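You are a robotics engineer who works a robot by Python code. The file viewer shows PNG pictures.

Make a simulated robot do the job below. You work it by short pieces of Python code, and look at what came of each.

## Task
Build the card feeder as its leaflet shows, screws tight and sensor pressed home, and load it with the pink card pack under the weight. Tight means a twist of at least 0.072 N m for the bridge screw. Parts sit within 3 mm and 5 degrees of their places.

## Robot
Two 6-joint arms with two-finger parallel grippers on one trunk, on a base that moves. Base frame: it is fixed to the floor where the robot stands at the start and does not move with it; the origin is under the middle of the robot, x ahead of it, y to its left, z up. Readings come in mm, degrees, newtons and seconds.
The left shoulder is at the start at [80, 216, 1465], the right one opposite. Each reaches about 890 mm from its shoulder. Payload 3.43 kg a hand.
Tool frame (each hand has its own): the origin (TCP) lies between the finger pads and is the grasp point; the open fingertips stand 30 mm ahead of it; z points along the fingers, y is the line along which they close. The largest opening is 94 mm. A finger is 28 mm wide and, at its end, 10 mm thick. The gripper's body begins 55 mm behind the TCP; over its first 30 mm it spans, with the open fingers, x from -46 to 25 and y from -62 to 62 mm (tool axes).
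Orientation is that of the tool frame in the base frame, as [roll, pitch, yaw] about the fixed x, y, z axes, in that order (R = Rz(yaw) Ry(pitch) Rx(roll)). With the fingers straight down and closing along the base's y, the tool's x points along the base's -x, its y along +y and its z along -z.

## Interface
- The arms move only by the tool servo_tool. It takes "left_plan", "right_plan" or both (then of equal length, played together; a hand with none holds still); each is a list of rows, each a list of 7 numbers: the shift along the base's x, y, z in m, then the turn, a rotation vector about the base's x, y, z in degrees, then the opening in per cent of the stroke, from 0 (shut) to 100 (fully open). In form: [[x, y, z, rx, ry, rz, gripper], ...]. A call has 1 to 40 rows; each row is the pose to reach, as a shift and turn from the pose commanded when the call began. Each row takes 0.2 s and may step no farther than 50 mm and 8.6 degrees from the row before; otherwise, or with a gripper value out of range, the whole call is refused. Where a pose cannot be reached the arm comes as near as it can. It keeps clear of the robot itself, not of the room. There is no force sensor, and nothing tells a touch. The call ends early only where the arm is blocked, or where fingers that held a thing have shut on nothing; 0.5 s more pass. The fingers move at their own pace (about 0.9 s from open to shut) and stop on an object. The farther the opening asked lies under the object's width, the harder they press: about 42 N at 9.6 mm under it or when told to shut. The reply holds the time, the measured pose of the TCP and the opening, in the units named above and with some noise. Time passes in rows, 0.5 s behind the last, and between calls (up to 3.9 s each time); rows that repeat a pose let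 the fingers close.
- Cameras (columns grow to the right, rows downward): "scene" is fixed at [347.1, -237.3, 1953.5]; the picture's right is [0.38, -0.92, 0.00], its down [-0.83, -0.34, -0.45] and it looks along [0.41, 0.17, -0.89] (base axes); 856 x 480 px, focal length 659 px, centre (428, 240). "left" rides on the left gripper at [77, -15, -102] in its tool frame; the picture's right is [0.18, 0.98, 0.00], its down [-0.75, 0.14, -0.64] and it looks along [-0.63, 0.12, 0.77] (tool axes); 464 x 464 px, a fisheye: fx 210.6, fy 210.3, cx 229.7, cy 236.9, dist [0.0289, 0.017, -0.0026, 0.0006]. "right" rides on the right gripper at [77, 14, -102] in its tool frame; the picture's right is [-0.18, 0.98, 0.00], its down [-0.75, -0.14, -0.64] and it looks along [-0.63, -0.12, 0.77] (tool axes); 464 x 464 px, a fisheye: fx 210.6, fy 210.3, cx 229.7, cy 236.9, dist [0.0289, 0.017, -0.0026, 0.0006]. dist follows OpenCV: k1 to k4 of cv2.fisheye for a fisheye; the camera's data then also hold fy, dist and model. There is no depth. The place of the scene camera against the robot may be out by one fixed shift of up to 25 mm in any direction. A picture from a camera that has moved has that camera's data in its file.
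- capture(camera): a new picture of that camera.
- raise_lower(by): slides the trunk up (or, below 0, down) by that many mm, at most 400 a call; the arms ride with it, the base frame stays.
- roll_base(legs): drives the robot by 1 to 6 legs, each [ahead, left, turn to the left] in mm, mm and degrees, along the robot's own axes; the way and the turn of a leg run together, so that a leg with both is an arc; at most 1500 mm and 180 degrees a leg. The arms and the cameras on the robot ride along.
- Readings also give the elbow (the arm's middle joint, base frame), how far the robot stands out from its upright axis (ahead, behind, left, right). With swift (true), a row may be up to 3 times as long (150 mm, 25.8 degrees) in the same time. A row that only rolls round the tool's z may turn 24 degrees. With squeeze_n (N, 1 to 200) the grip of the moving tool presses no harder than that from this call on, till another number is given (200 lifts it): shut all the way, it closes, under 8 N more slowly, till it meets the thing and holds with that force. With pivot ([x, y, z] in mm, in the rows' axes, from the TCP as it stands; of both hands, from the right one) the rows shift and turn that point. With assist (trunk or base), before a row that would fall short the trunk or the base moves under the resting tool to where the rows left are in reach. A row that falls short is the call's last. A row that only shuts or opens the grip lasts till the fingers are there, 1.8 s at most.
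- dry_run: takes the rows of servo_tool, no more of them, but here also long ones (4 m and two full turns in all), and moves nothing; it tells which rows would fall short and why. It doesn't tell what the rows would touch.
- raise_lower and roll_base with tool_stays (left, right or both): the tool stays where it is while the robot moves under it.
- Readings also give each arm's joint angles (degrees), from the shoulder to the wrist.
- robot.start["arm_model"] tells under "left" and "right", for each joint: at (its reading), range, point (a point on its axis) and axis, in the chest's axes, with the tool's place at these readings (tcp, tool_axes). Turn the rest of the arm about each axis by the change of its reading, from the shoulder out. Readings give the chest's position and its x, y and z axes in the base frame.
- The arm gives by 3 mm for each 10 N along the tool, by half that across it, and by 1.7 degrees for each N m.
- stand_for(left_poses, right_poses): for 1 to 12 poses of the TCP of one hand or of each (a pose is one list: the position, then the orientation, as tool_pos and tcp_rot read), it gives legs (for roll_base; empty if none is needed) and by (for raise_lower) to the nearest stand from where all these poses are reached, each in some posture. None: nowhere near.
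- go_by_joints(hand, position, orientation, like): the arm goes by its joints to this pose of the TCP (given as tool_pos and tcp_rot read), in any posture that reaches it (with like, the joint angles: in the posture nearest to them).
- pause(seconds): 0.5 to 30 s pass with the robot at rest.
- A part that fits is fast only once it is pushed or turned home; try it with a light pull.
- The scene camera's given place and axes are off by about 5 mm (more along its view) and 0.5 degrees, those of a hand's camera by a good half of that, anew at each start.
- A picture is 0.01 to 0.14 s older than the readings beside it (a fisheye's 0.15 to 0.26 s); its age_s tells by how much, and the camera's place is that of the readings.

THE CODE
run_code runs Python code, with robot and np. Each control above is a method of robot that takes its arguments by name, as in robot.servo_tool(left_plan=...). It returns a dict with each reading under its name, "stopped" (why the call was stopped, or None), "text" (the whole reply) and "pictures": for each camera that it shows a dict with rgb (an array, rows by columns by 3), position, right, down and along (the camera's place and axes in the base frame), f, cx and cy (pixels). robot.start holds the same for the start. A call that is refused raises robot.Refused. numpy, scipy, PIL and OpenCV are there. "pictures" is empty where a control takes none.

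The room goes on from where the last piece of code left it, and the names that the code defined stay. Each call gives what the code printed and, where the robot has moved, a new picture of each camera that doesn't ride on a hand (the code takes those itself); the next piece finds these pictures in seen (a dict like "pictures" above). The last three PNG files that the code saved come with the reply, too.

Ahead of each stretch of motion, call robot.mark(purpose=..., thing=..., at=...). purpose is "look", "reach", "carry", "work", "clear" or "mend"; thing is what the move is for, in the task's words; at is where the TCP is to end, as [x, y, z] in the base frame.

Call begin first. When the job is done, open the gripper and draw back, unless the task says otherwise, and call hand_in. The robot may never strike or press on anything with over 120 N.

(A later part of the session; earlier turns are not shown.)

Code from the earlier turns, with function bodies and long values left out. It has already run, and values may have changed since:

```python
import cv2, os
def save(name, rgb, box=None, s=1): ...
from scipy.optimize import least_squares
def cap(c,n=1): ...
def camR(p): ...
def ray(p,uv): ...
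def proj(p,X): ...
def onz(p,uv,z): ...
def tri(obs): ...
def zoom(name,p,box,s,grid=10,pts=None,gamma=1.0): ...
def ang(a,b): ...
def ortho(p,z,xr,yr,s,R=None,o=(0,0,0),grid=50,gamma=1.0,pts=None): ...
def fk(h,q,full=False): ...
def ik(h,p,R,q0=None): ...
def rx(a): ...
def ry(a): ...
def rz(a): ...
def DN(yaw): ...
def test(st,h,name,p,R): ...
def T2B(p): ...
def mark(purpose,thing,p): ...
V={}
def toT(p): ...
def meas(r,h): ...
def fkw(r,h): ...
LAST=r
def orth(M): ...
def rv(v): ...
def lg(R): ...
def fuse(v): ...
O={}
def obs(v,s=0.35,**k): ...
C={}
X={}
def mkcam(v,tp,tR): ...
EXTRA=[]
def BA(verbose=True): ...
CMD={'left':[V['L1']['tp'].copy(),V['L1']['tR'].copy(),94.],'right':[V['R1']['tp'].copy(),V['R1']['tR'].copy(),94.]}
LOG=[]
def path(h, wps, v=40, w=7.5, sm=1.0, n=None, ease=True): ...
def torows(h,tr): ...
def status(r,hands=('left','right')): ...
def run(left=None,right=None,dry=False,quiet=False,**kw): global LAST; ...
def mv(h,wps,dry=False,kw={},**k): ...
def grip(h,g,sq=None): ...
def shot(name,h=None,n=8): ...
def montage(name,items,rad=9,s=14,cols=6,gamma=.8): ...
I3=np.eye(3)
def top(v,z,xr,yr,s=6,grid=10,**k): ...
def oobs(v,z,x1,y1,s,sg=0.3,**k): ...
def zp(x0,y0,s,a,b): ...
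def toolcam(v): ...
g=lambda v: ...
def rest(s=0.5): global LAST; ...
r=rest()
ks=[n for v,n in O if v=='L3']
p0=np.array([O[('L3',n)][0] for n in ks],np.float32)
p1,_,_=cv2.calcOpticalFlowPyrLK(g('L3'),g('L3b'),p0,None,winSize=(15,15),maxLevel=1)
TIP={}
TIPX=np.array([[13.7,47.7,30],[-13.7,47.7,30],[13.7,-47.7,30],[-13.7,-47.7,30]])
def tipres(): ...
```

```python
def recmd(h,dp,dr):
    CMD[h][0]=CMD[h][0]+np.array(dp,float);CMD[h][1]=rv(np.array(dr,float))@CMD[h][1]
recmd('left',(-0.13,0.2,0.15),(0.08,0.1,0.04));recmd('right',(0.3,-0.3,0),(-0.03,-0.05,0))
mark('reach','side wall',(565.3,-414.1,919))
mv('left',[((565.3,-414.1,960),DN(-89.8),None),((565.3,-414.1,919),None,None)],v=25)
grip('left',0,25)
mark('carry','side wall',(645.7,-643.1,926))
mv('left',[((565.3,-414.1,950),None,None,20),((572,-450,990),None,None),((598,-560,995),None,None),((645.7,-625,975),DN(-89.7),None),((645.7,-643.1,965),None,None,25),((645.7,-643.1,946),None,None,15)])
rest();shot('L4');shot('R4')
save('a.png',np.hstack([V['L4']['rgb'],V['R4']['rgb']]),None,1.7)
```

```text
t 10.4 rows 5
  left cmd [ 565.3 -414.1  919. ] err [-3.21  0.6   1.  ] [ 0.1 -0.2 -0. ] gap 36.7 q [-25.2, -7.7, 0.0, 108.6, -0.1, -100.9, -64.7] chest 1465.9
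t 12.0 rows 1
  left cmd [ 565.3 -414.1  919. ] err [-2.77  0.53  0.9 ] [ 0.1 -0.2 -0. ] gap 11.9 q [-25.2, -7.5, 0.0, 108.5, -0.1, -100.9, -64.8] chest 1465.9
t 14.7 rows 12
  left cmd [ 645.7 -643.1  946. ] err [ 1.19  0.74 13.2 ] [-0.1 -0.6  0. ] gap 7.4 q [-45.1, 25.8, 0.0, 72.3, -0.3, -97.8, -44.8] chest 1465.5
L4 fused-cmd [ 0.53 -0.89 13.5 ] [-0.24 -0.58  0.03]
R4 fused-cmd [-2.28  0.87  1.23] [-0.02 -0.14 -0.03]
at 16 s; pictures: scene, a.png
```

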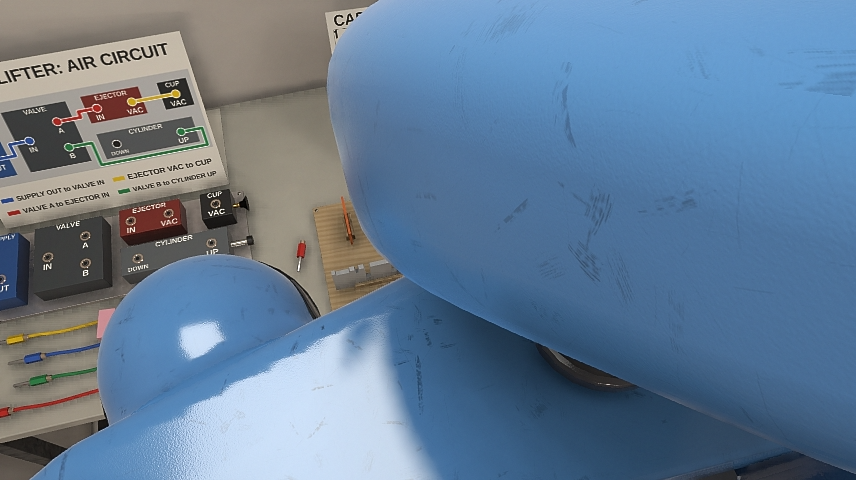

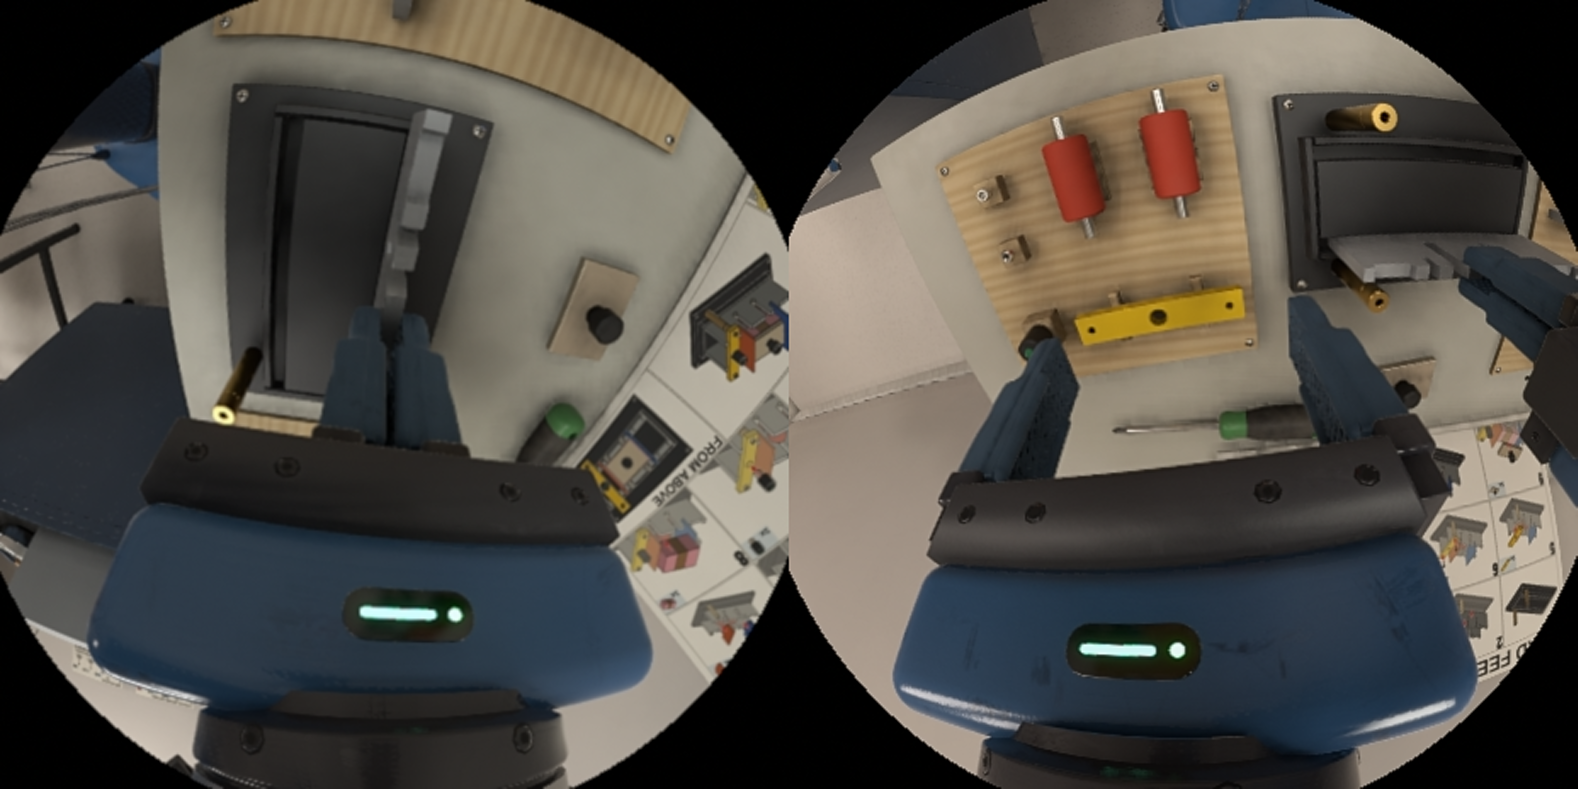

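```python
print(LAST['text'])
for l in LOG[-4:]: print(l[2]['t'],l[2]['chest position'],l[2]['chest axes'],l[2]['robot x, y, heading'],fkw(l[2],'left')[0], l[2]['left_finger_gap'])
print(LOG[-3][2]['text'])
zoom('a.png',V['R4'],(285,110,464,215),8,gamma=.6)
zoom('b.png',V['L4'],(115,40,300,260),6,gamma=.6)
```

```text
t: 15.5
left_tool_pos: [900.8, -138.5, 960.2]
left_tcp_rot: [179.4, 0.2, 126.5]
left_finger_gap: 7.4
left_joint angles: [-45.1, 25.7, 0.0, 72.5, -0.2, -97.8, -44.7]
left_elbow: [588.8, -91.3, 1155.6]
right_tool_pos: [1010.5, -281.2, 1000.3]
right_tcp_rot: [-179.9, 0.1, -143.8]
right_finger_gap: 93.9
right_joint angles: [16.8, 6.2, 0.0, 107.9, 0.0, -114.1, -16.8]
right_elbow: [725.0, -382.4, 1105.4]
trunk travel left (down, up): [-797.0, 43.0]
robot x, y, heading: [460.5, -280.7, 36.1]
stands out: [493.0, 346.0, 356.0, 387.0]
chest position: [458.4, -282.5, 1465.1]
chest axes: [[0.8061, 0.5918, 0.002], [-0.5918, 0.8061, -0.0014], [-0.0025, -0.0001, 1.0]]
10.4 [460.9, -281.3, 1465.9] [[0.8061, 0.5918, -0.0002], [-0.5918, 0.8061, 0.0], [0.0002, 0.0001, 1.0]] [460.5, -280.7, 36.1] [ 563.21 -413.38  920.68] 36.7
12.0 [460.8, -281.4, 1465.9] [[0.8061, 0.5918, -0.0001], [-0.5918, 0.8061, 0.0], [0.0001, 0.0, 1.0]] [460.5, -280.7, 36.1] [ 564.58 -414.06  921.23] 11.9
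14.7 [456.3, -282.0, 1465.5] [[0.8058, 0.5921, 0.0022], [-0.5921, 0.8058, -0.0018], [-0.0028, 0.0002, 1.0]] [460.4, -280.6, 36.1] [ 644.73 -643.21  959.92] 7.4
15.5 [458.4, -282.5, 1465.1] [[0.8061, 0.5918, 0.002], [-0.5918, 0.8061, -0.0014], [-0.0025, -0.0001, 1.0]] [460.5, -280.7, 36.1] [ 645.68 -644.95  959.6 ] 7.4
t: 12.0
left_tool_pos: [698.2, -1.5, 919.9]
left_tcp_rot: [179.8, -0.1, 126.4]
left_finger_gap: 11.9
left_joint angles: [-25.2, -7.5, 0.0, 108.5, -0.1, -100.9, -64.8]
left_elbow: [387.2, -62.3, 1100.6]
right_tool_pos: [1012.6, -280.8, 999.8]
right_tcp_rot: [-179.9, 0.0, -143.7]
right_finger_gap: 93.9
right_joint angles: [16.8, 6.2, 0.0, 107.9, 0.0, -114.1, -16.8]
right_elbow: [725.0, -382.4, 1105.4]
left joints allow a turn about the tool's z of: [100.0, -230.0]
trunk travel left (down, up): [-797.0, 43.0]
robot x, y, heading: [460.5, -280.7, 36.1]
stands out: [493.0, 346.0, 356.0, 388.0]
chest position: [460.8, -281.4, 1465.9]
chest axes: [[0.8061, 0.5918, -0.0001], [-0.5918, 0.8061, 0.0], [0.0001, 0.0, 1.0]]
at 16 s; pictures: a.png, b.png
```

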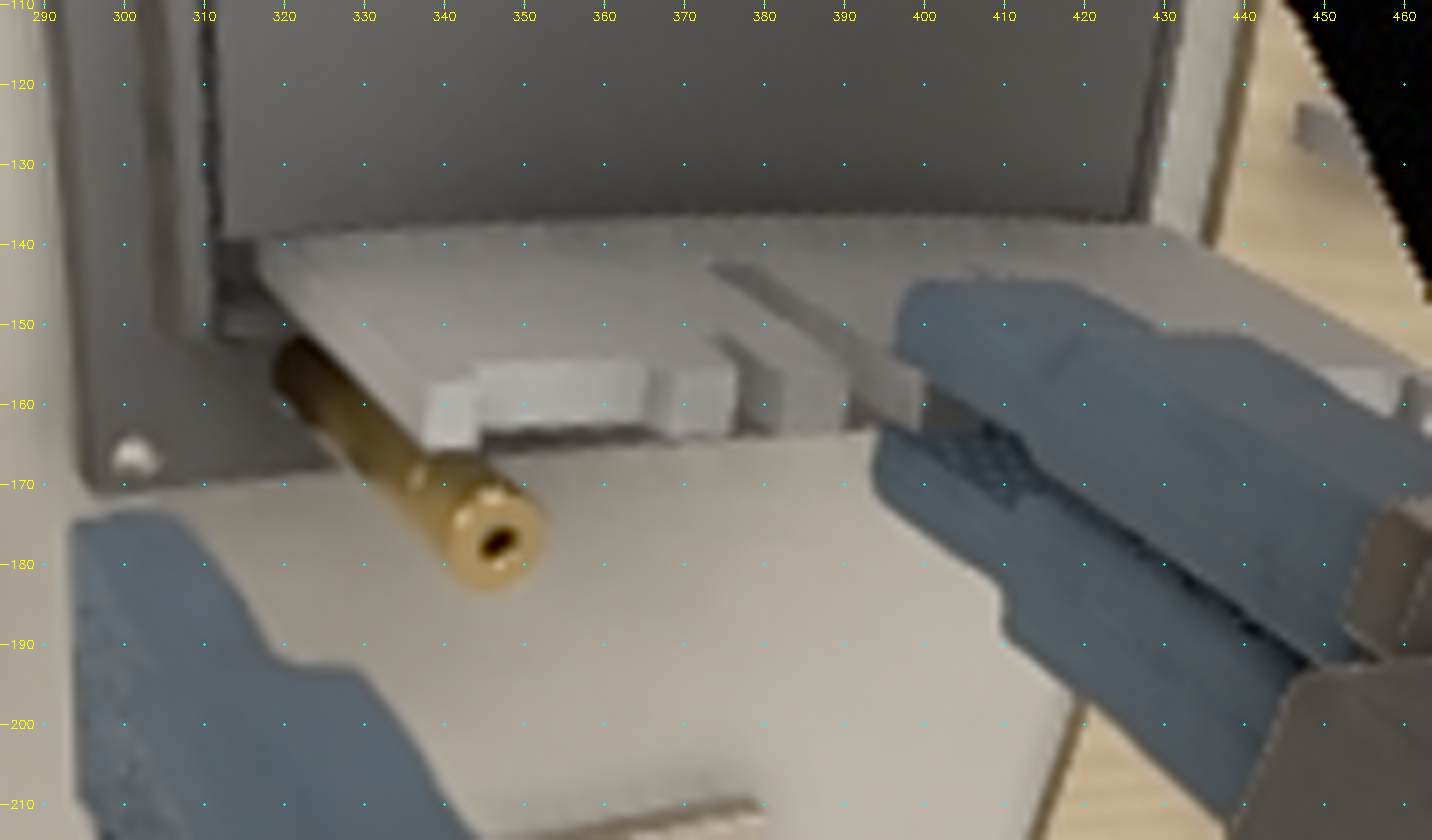

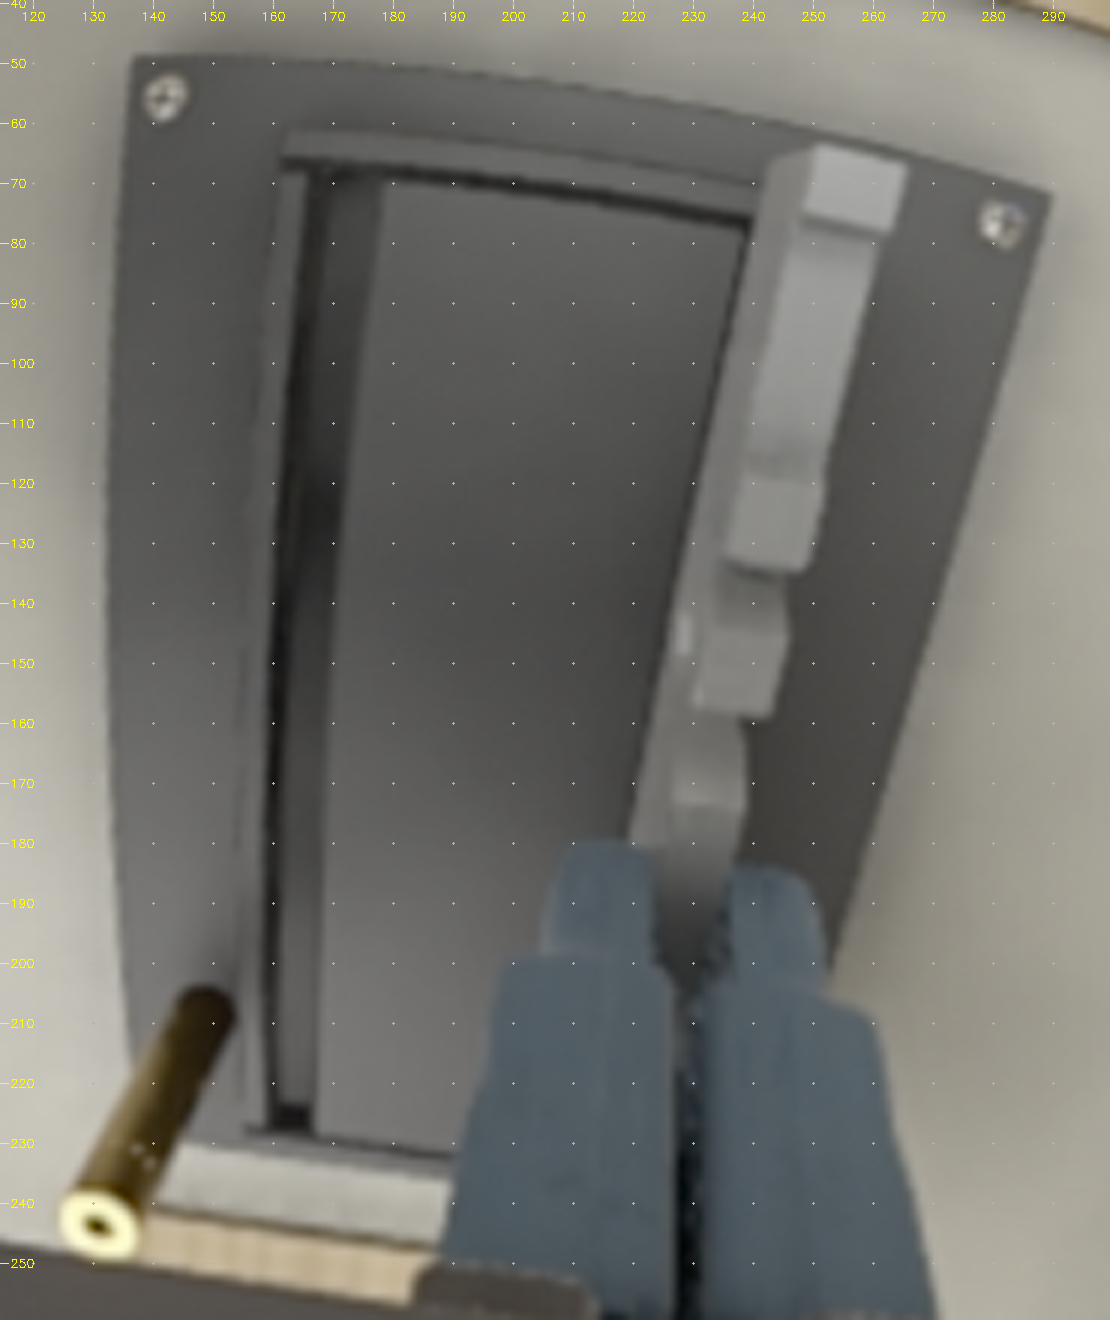

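```python
obs('L4',**{n:zp(115,40,6,*p) for n,p in dict(b1=(165,98),b4=(1003,224),pN=(98,1226)).items()})
def flow(v0,v1,names,s=0.35):
    p0=np.array([O[(v0,n)][0] for n in names],np.float32)
    p1,_,_=cv2.calcOpticalFlowPyrLK(g(v0),g(v1),p0,None,winSize=(13,13),maxLevel=1)
    for n,uv in zip(names,p1): O[(v1,n)]=(uv.astype(float),s)
flow('R1','R4',['b2','b3','u1','u2','u4','pN','pF','brL','brC','brR','sN','sF'])
BA(False)
montage('a.png',[('L4',n) for n in ('t2','t3','b1','b4','pN')]+[('R4','pF')])
def plane(v,o,ex,ey,xr,yr,s=6,grid=5,**k):
    ex=np.array(ex,float);ey=np.array(ey,float)
    return ortho(C[v] if isinstance(v,str) else v,0,xr,yr,s,R=np.array([ex,ey,np.cross(ex,ey)]).T,o=o,grid=grid,**k)
tp,tR=C['L4']['tp'],C['L4']['tR'];print(tp)
save('b.png',np.hstack([plane('L4',tp+14*tR[:,0],-tR[:,2],tR[:,1],(-40,50),(-30,30),9,gamma=.55),plane('R4',tp-14*tR[:,0],-tR[:,2],tR[:,1],(-40,50),(-30,30),9,gamma=.55),plane('R4',tp-4*tR[:,1],-tR[:,2],tR[:,0],(-40,50),(-30,30),9,gamma=.55)]))
save('c.png',plane('R4',(641.7,0,0),(0,0,1),(0,1,0),(850,960),(-745,-540),7,grid=10,gamma=.6))
```

```text
HE L [-1.69  3.28 -1.97 -0.17 -0.12 -0.3 ] [0.35 0.32 0.36 0.09 0.09 0.08] 
HE R [-2.81  2.19  3.04  0.11 -0.22  0.17] [0.53 0.44 0.4  0.15 0.2  0.1 ] cost 30.6 172
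[ 645.97 -643.75  959.59]
at 16 s; pictures: a.png, b.png, c.png
```

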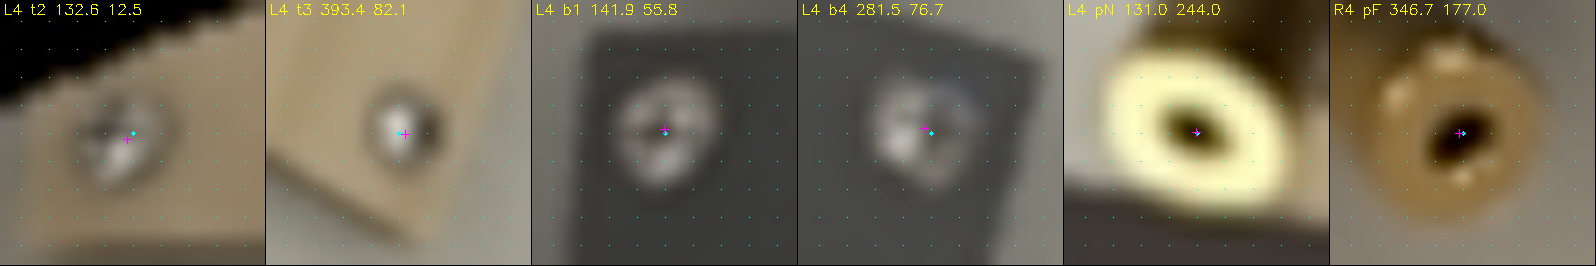

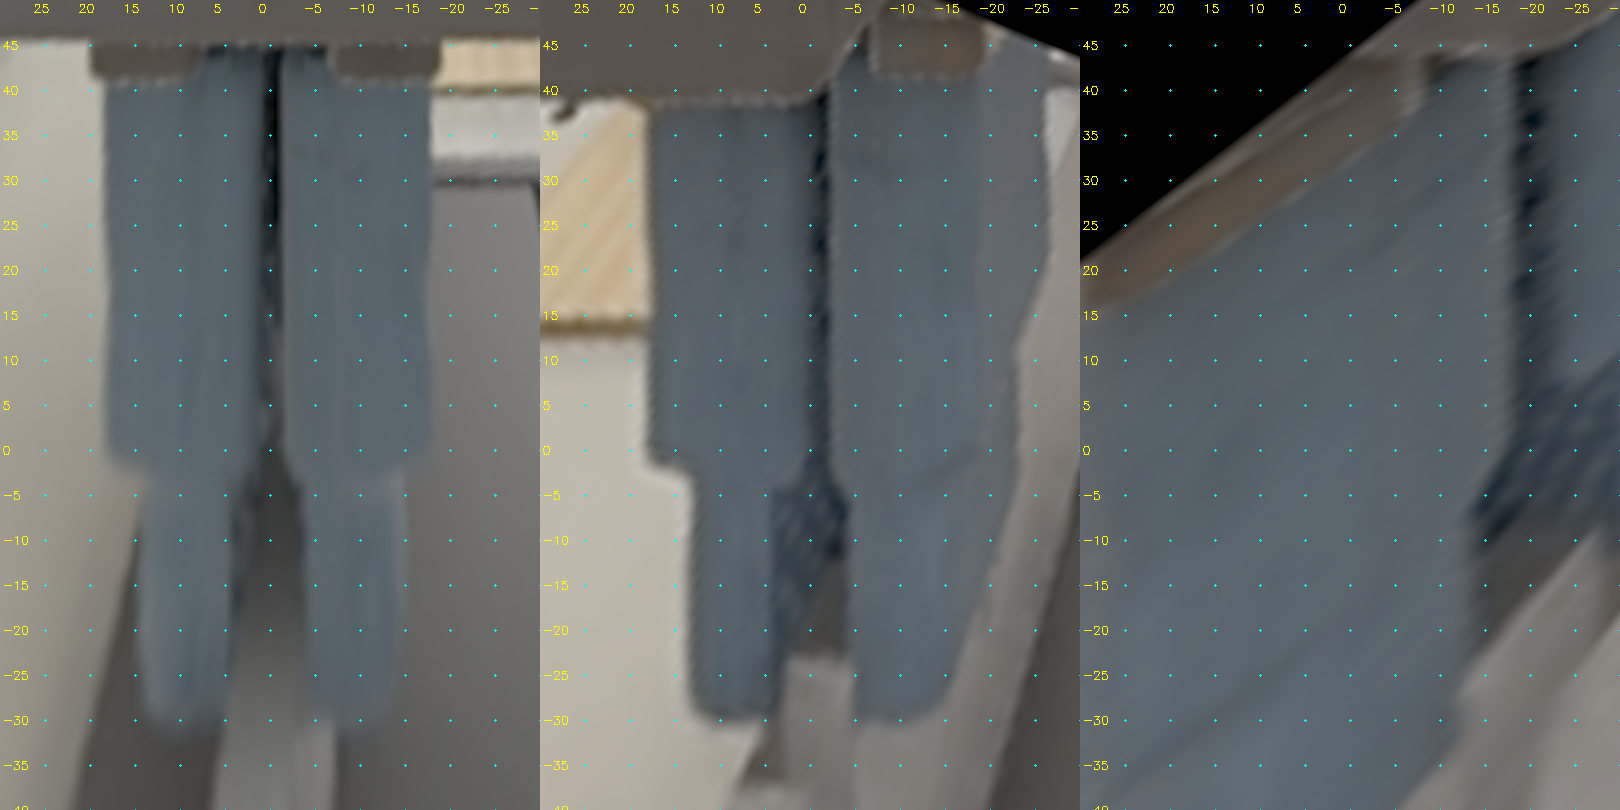

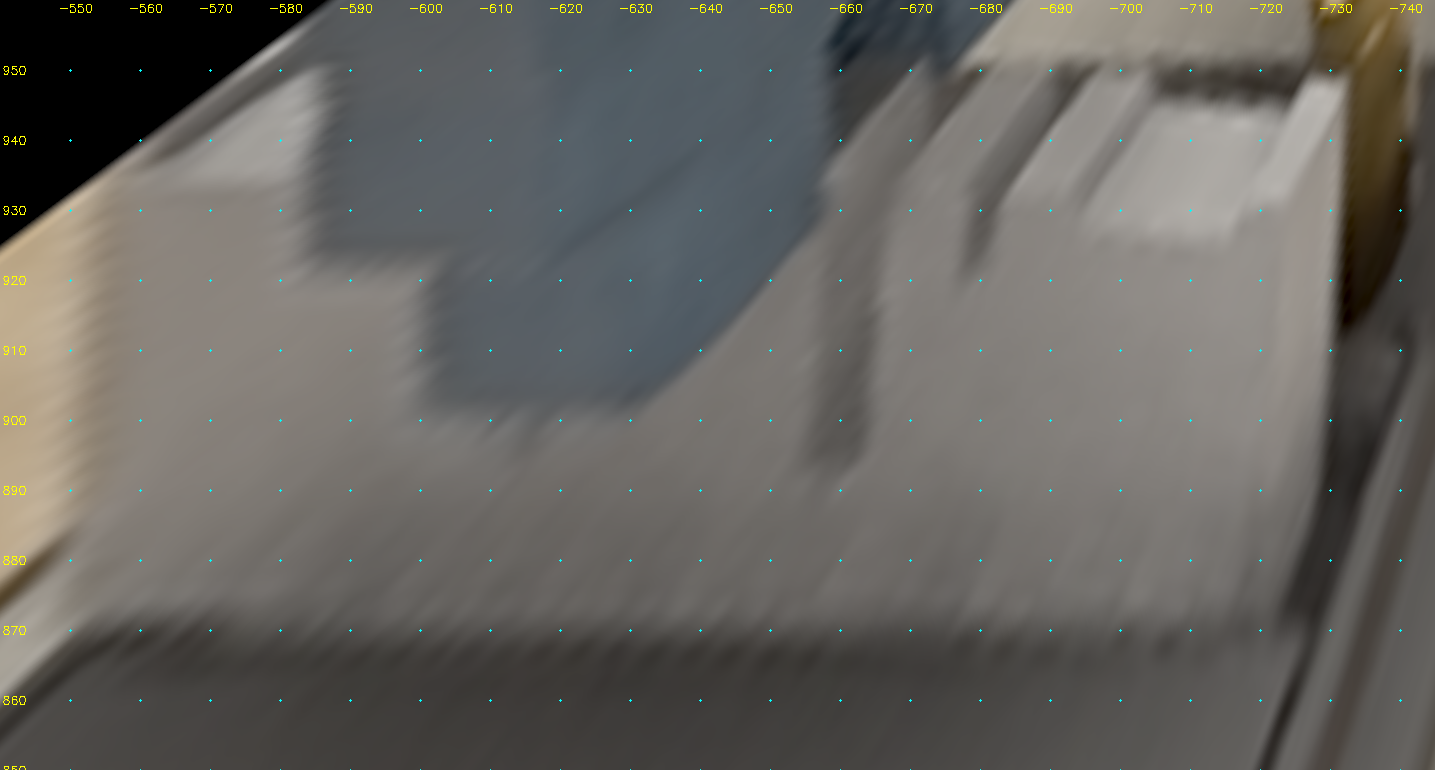

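```python
obs('L4',t2=(132.3,12.3),t3=(393.3,81.9));BA(False)
def fitpose(model,ob,p0,R0_=np.eye(3),rs=(5,5,5),ps=(50,50,50)):
    def f(x):
        R=rv(x[3:])@R0_;return np.concatenate([(proj(C[v],x[:3]+R@np.array(model[n],float))-uv)/0.3 for v,n,uv in ob]+[x[3:]/np.array(rs),(x[:3]-p0)/np.array(ps)])
    s=least_squares(f,np.r_[p0,0,0,0.]);print('pose',s.x,'sd',np.sqrt(np.diag(np.linalg.inv(s.jac.T@s.jac))),'res',(s.fun[:-6]*.3).round(1));return s.x[:3],rv(s.x[3:])@R0_
WM=dict(A=(0,82,-.3),B=(0,49.1,0),C=(0,33,0),M=(0,0,0),D=(0,-33,0),B2=(0,-49.1,0),E=(0,-82,-.3))
wp_,wR=fitpose(WM,[('L4',n,zp(115,40,6,*p)) for n,p in dict(A=(855,188),B=(776,520),C=(742,675)).items()]+[('R4',n,zp(285,110,8,*p)) for n,p in dict(E=(451,415),D=(812,400),B2=(700,402)).items()],(645,-639,935),rs=(5,.5,5))
print({n:X[n] for n in ('b1','b2','b3','b4','pN','pF','fM','fA','fE')},C['L4']['tp'],lg(C['L4']['tR']@DN(-90).T))
save('a.png',np.vstack([top(v,872,(565,670),(-755,-535),6,gamma=.55) for v in ('L4','R1')]))
save('b.png',np.vstack([plane('L2',(569.3,0,0),(0,0,1),(0,1,0),(840,930),(-510,-320),7,grid=10,gamma=.6),plane('L3b',(621.1,0,0),(0,0,1),(0,1,0),(840,930),(-510,-320),7,grid=10,gamma=.6)]))
```

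```text
HE L [-1.68  3.25 -1.97 -0.18 -0.11 -0.29] [0.34 0.31 0.36 0.09 0.09 0.08] 
HE R [-2.82  2.22  3.03  0.12 -0.21  0.18] [0.53 0.44 0.4  0.15 0.2  0.1 ] cost 30.7 176
pose [ 646.49 -638.05  933.6     3.44    0.01   -0.01] sd [0.12 0.13 0.31 0.48 0.5  0.14] res [ 0.3  0.1 -0.2  0.4 -0.4 -0.7 -0.4 -0.2  0.2  0.3  0.1  0.3]
{'b1': array([ 554.13, -548.64,  860.84]), 'b2': array([ 555.56, -738.57,  860.85]), 'b3': array([ 677.82, -738.23,  860.86]), 'b4': array([ 676.87, -548.11,  860.84]), 'pN': array([ 566.54, -709.59,  923.44]), 'pF': array([ 665.76, -709.05,  923.46]), 'fM': array([ 625.2 , -413.88,  921.61]), 'fA': array([ 625.09, -331.94,  921.2 ]), 'fE': array([ 625.58, -495.87,  921.21])} [ 646.01 -643.78  959.59] [-0.24 -0.57  0.35]
at 16 s; pictures: a.png, b.png
```

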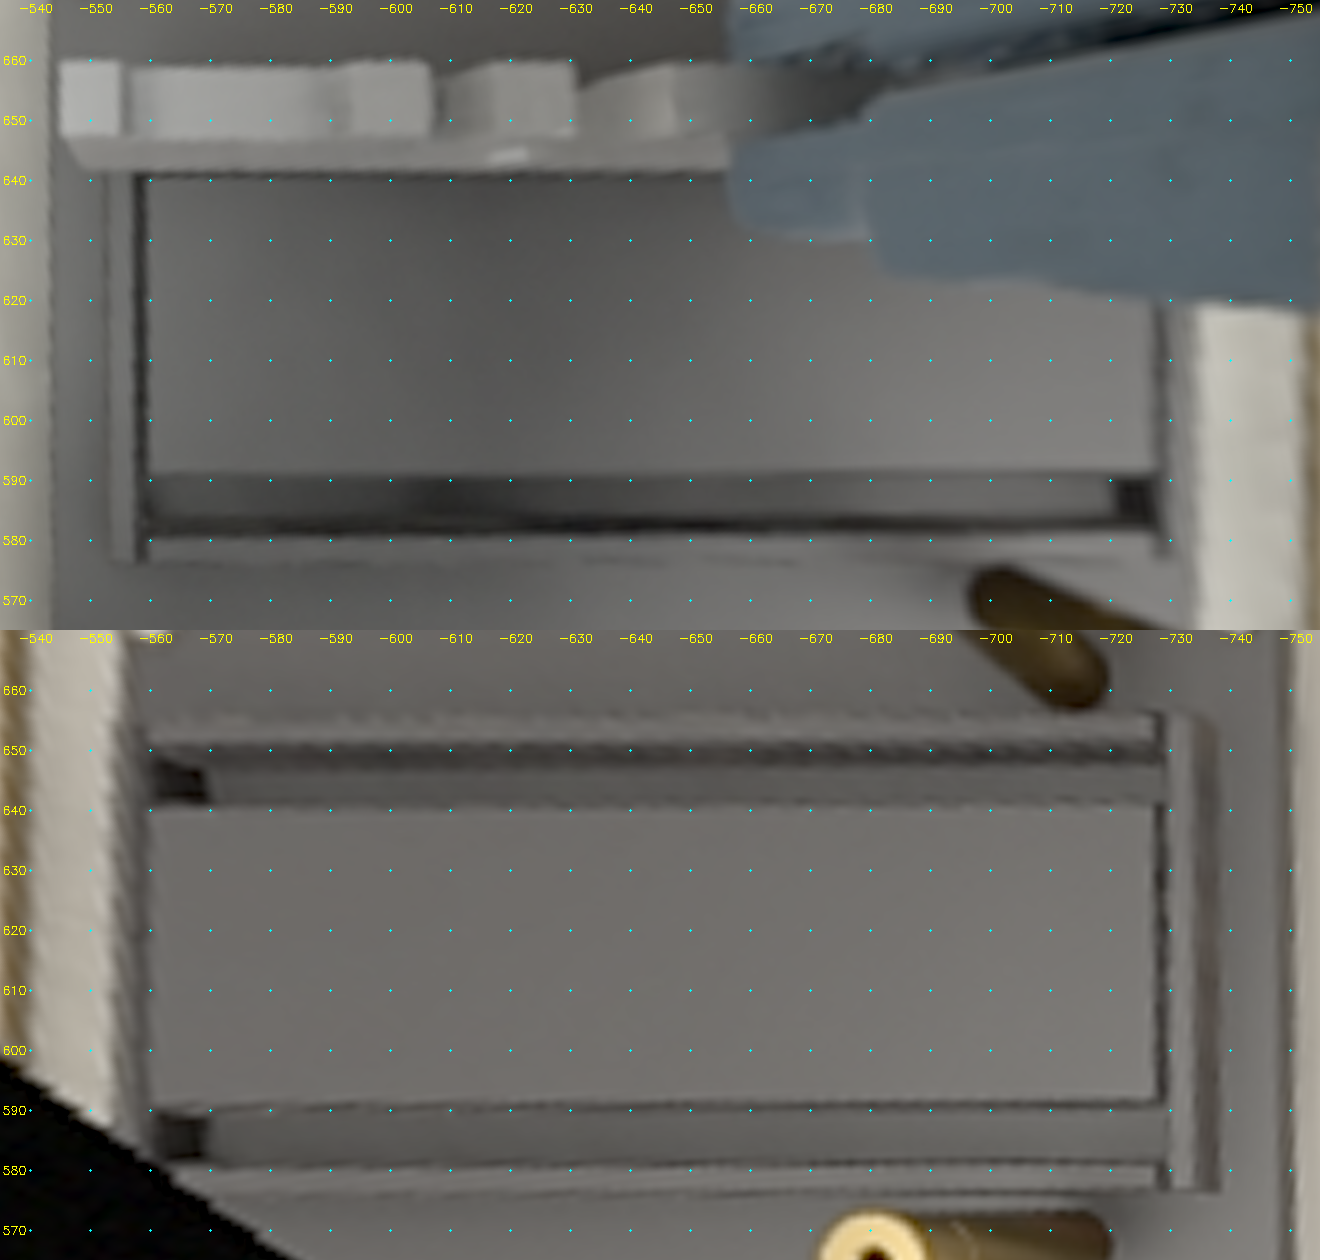

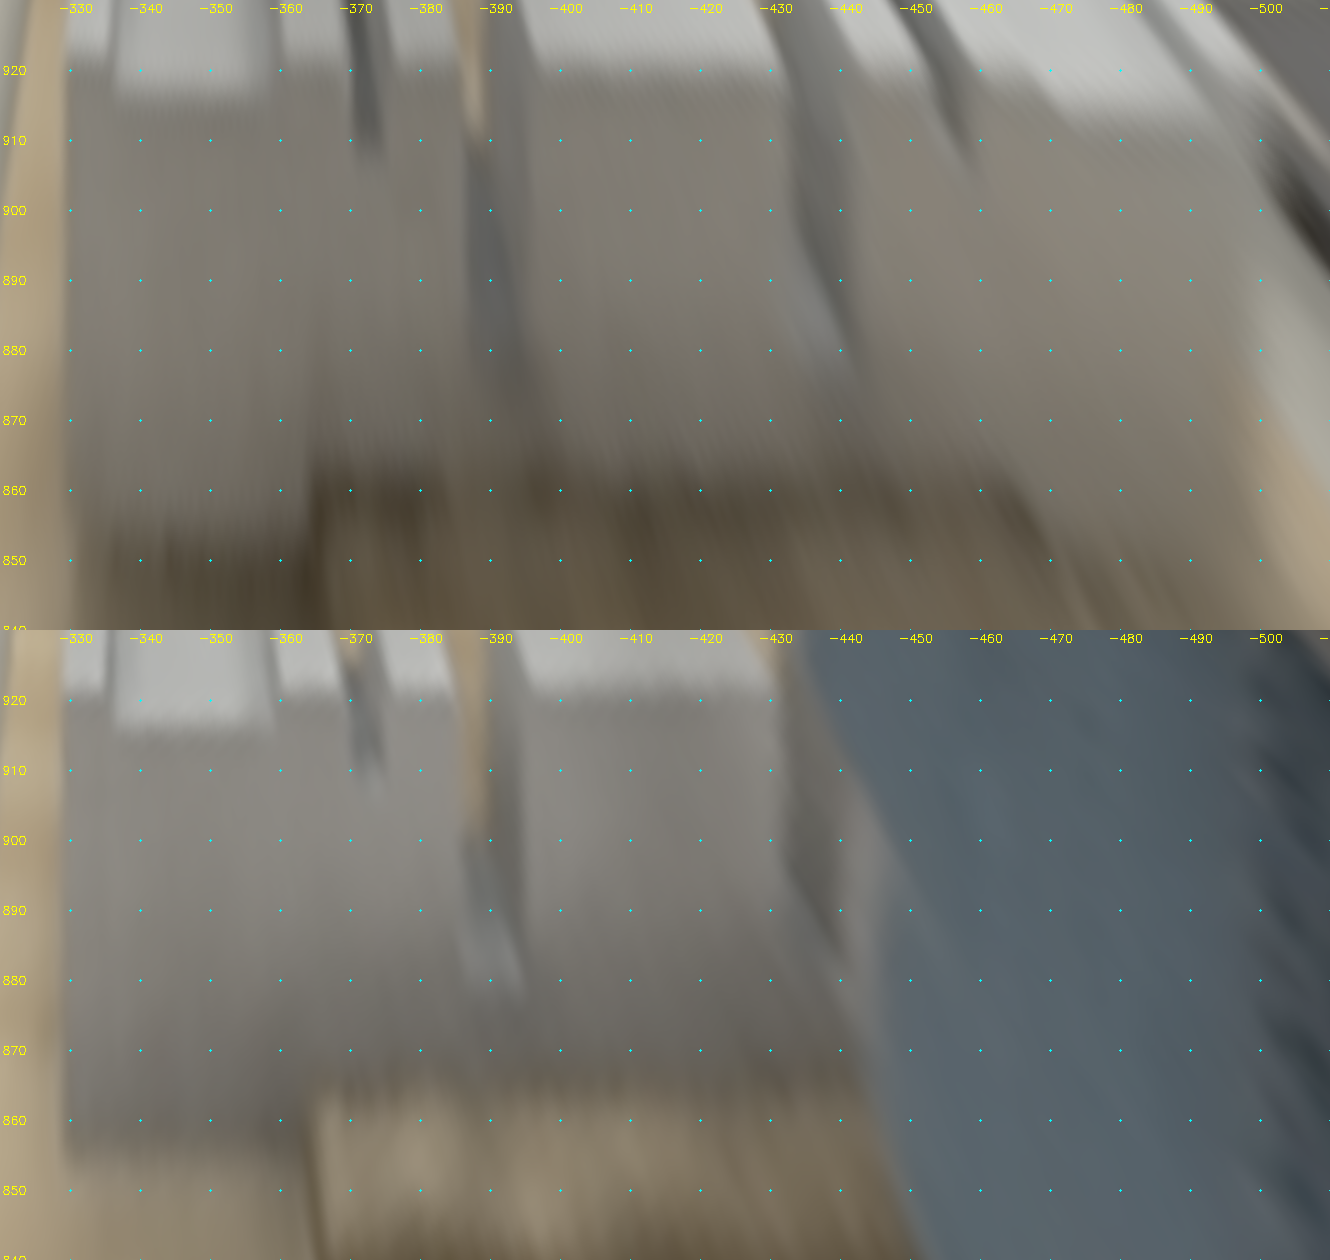

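```python
mark('mend','side wall',(646.2,-647.4,953.2))
mv('left',[((646.1,-643.6,960.6),None,None,10),((646.1,-653.2,960.6),None,None,4),((646.2,-647.4,953.2),rx(-3.5)@DN(-89.7),None,3,1.2)],sm=.5)
rest();status(LAST);shot('L5');shot('R5')
zoom('a.png',V['R5'],(285,110,464,215),8,gamma=.6)
zoom('b.png',V['L5'],(115,30,300,250),6,gamma=.6)
```

```text
t 17.6 rows 8
  left cmd [ 646.2 -647.4  953.2] err [0.89 0.56 1.2 ] [-0.3   0.18 -0.01] gap 7.4 q [-44.2, 24.5, 0.0, 73.7, 2.8, -95.6, -45.3] chest 1464.7
  left cmd [ 646.2 -647.4  953.2] err [0.67 0.6  1.2 ] [-0.3   0.08 -0.01] gap 7.4 q [-44.2, 24.4, 0.0, 73.8, 2.7, -95.6, -45.2] chest 1464.7
  right cmd [ 650.87 -824.22  999.41] err [ 0.41  0.08 -0.11] [ 0.06 -0.02 -0.09] gap 93.9 q [16.8, 6.2, 0.0, 107.9, 0.0, -114.2, -16.8] chest 1464.7
L5 fused-cmd [ 0.6  -0.01  0.71] [-0.3   0.07  0.01]
R5 fused-cmd [-0.23  0.47  0.34] [-0.    0.   -0.04]
at 18 s; pictures: scene, a.png, b.png
```

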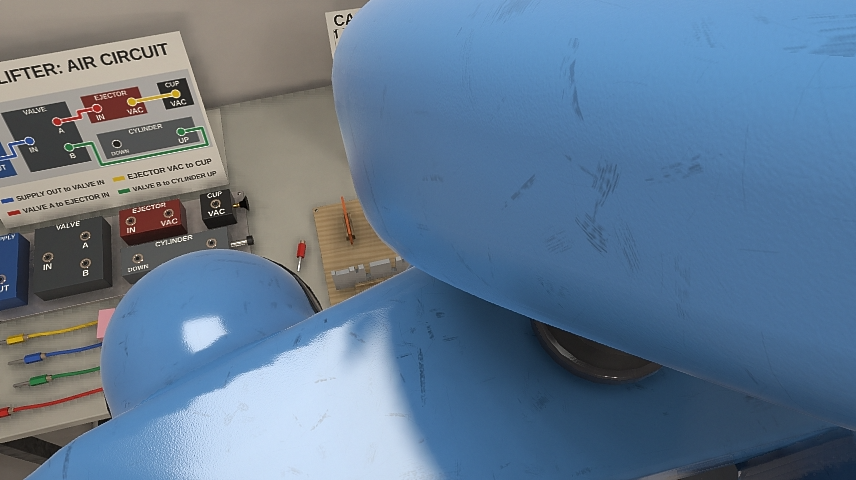

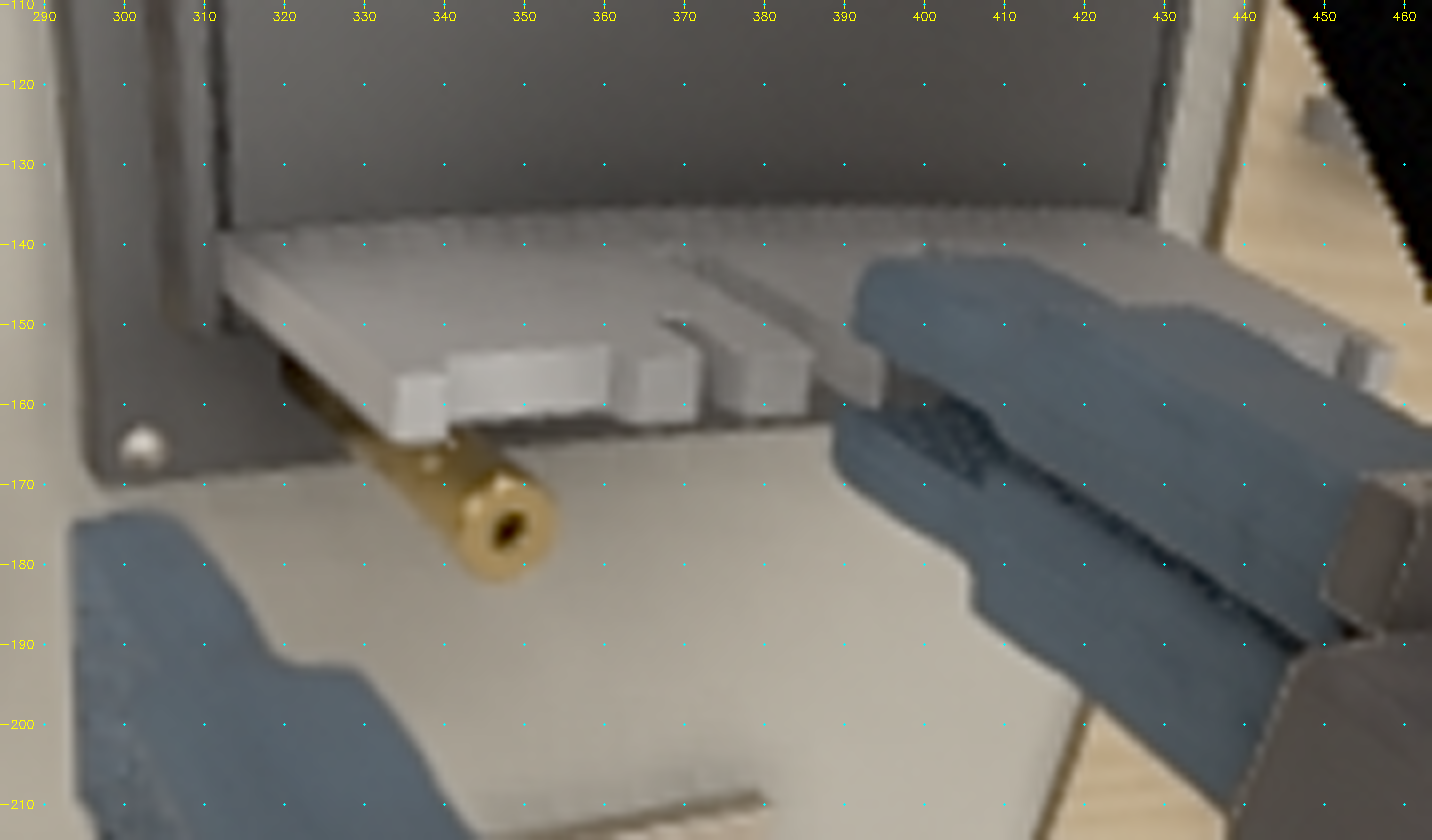

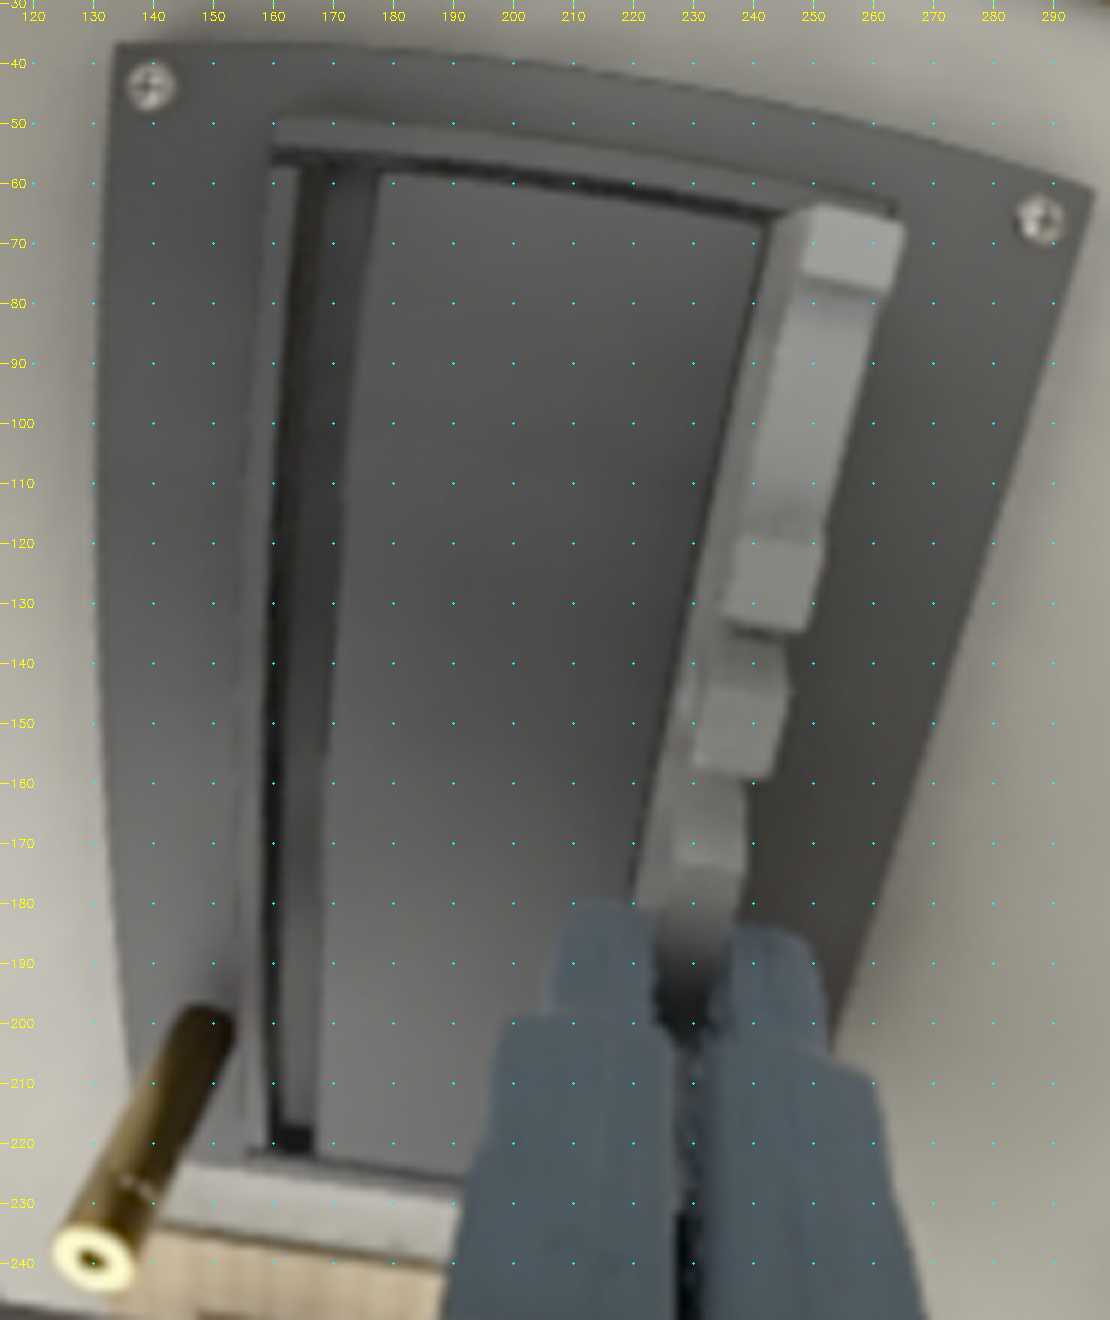

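```python
obs('L5',**{n:zp(115,30,6,*p) for n,p in dict(b1=(150,86),b4=(1041,221),pN=(94,1260)).items()})
flow('R1','R5',['b2','b3','u1','u2','u4','pN','pF'])
BA(False)
wp_,wR=fitpose(WM,[('L5',n,zp(115,30,6,*p)) for n,p in dict(A=(853,247),B=(774,581),C=(741,735)).items()]+[('R5',n,zp(285,110,8,*p)) for n,p in dict(E=(420,408),D=(778,384),B2=(668,388)).items()],(645,-639,935),rs=(5,.5,5))
print({n:X[n] for n in ('b1','b2','b3','b4','pN','pF','fM','fA','fE')},C['L5']['tp']-CMD['left'][0])
```

```text
HE L [-1.71  3.23 -2.05 -0.18 -0.1  -0.3 ] [0.34 0.3  0.35 0.09 0.09 0.07] 
HE R [-2.82  2.29  3.14  0.15 -0.23  0.18] [0.52 0.43 0.39 0.14 0.19 0.1 ] cost 33.0 196
pose [ 646.64 -643.22  928.79   -0.17    0.01    0.06] sd [0.11 0.13 0.3  0.45 0.5  0.13] res [ 0.3  0.1 -0.1  0.3 -0.4 -0.5 -0.2 -0.1  0.1  0.1  0.1  0.3]
{'b1': array([ 554.29, -548.61,  860.76]), 'b2': array([ 555.66, -738.49,  860.78]), 'b3': array([ 677.93, -738.17,  860.79]), 'b4': array([ 676.88, -548.2 ,  860.77]), 'pN': array([ 566.62, -709.47,  923.26]), 'pF': array([ 665.87, -708.9 ,  923.3 ]), 'fM': array([ 625.2 , -413.84,  921.65]), 'fA': array([ 625.08, -331.92,  921.24]), 'fE': array([ 625.59, -495.82,  921.26])} [0.35 0.   1.19]
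at 18 s; pictures: none, as the robot has not moved
```

```python
mark('clear','side wall',(646.2,-645,972))
grip('left',30)
mark('reach','second side wall',(625.2,-413.85,930))
mv('left',[((646.2,-646,975),None,None,25),((625.2,-430,980),DN(-89.8),None),((625.2,-413.85,965),None,None,25),((625.2,-413.85,930),None,None,14)])
rest();status(LAST,['left']);shot('L6');shot('R6')
save('a.png',np.hstack([V['L6']['rgb'],V['R6']['rgb']]),None,1.7)
save('b.png',top('L6',921.6,(595,655),(-460,-315),9,grid=5))
montage('c.png',[('L6',n) for n in ('t1','t2','t3','t4','oF','oN','bF','bN','fA','fB','fC')])
```

```text
t 19.2 rows 1
  left cmd [ 646.2 -647.4  953.2] err [ 1.07 -1.06 -0.3 ] [-0.3   0.08 -0.01] gap 30.3 q [-44.2, 24.4, 0.0, 73.6, 2.7, -95.4, -45.2] chest 1464.7
t 22.1 rows 12
  left cmd [ 625.2  -413.85  930.  ] err [0.97 1.04 0.  ] [-0.3 -0.1  0. ] gap 30.3 q [-20.8, 1.3, 0.0, 101.0, 0.2, -102.1, -69.0] chest 1464.7
  left cmd [ 625.2  -413.85  930.  ] err [ 0.95  1.18 -0.4 ] [-0.3 -0.1  0. ] gap 30.3 q [-20.8, 1.3, 0.0, 101.0, 0.2, -102.0, -69.0] chest 1464.7
L6 fused-cmd [ 1.33  0.83 -0.3 ] [-0.34 -0.16  0.11]
R6 fused-cmd [-0.2   0.33  0.18] [-0.    0.   -0.04]
at 23 s; pictures: scene, a.png, b.png, c.png
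```

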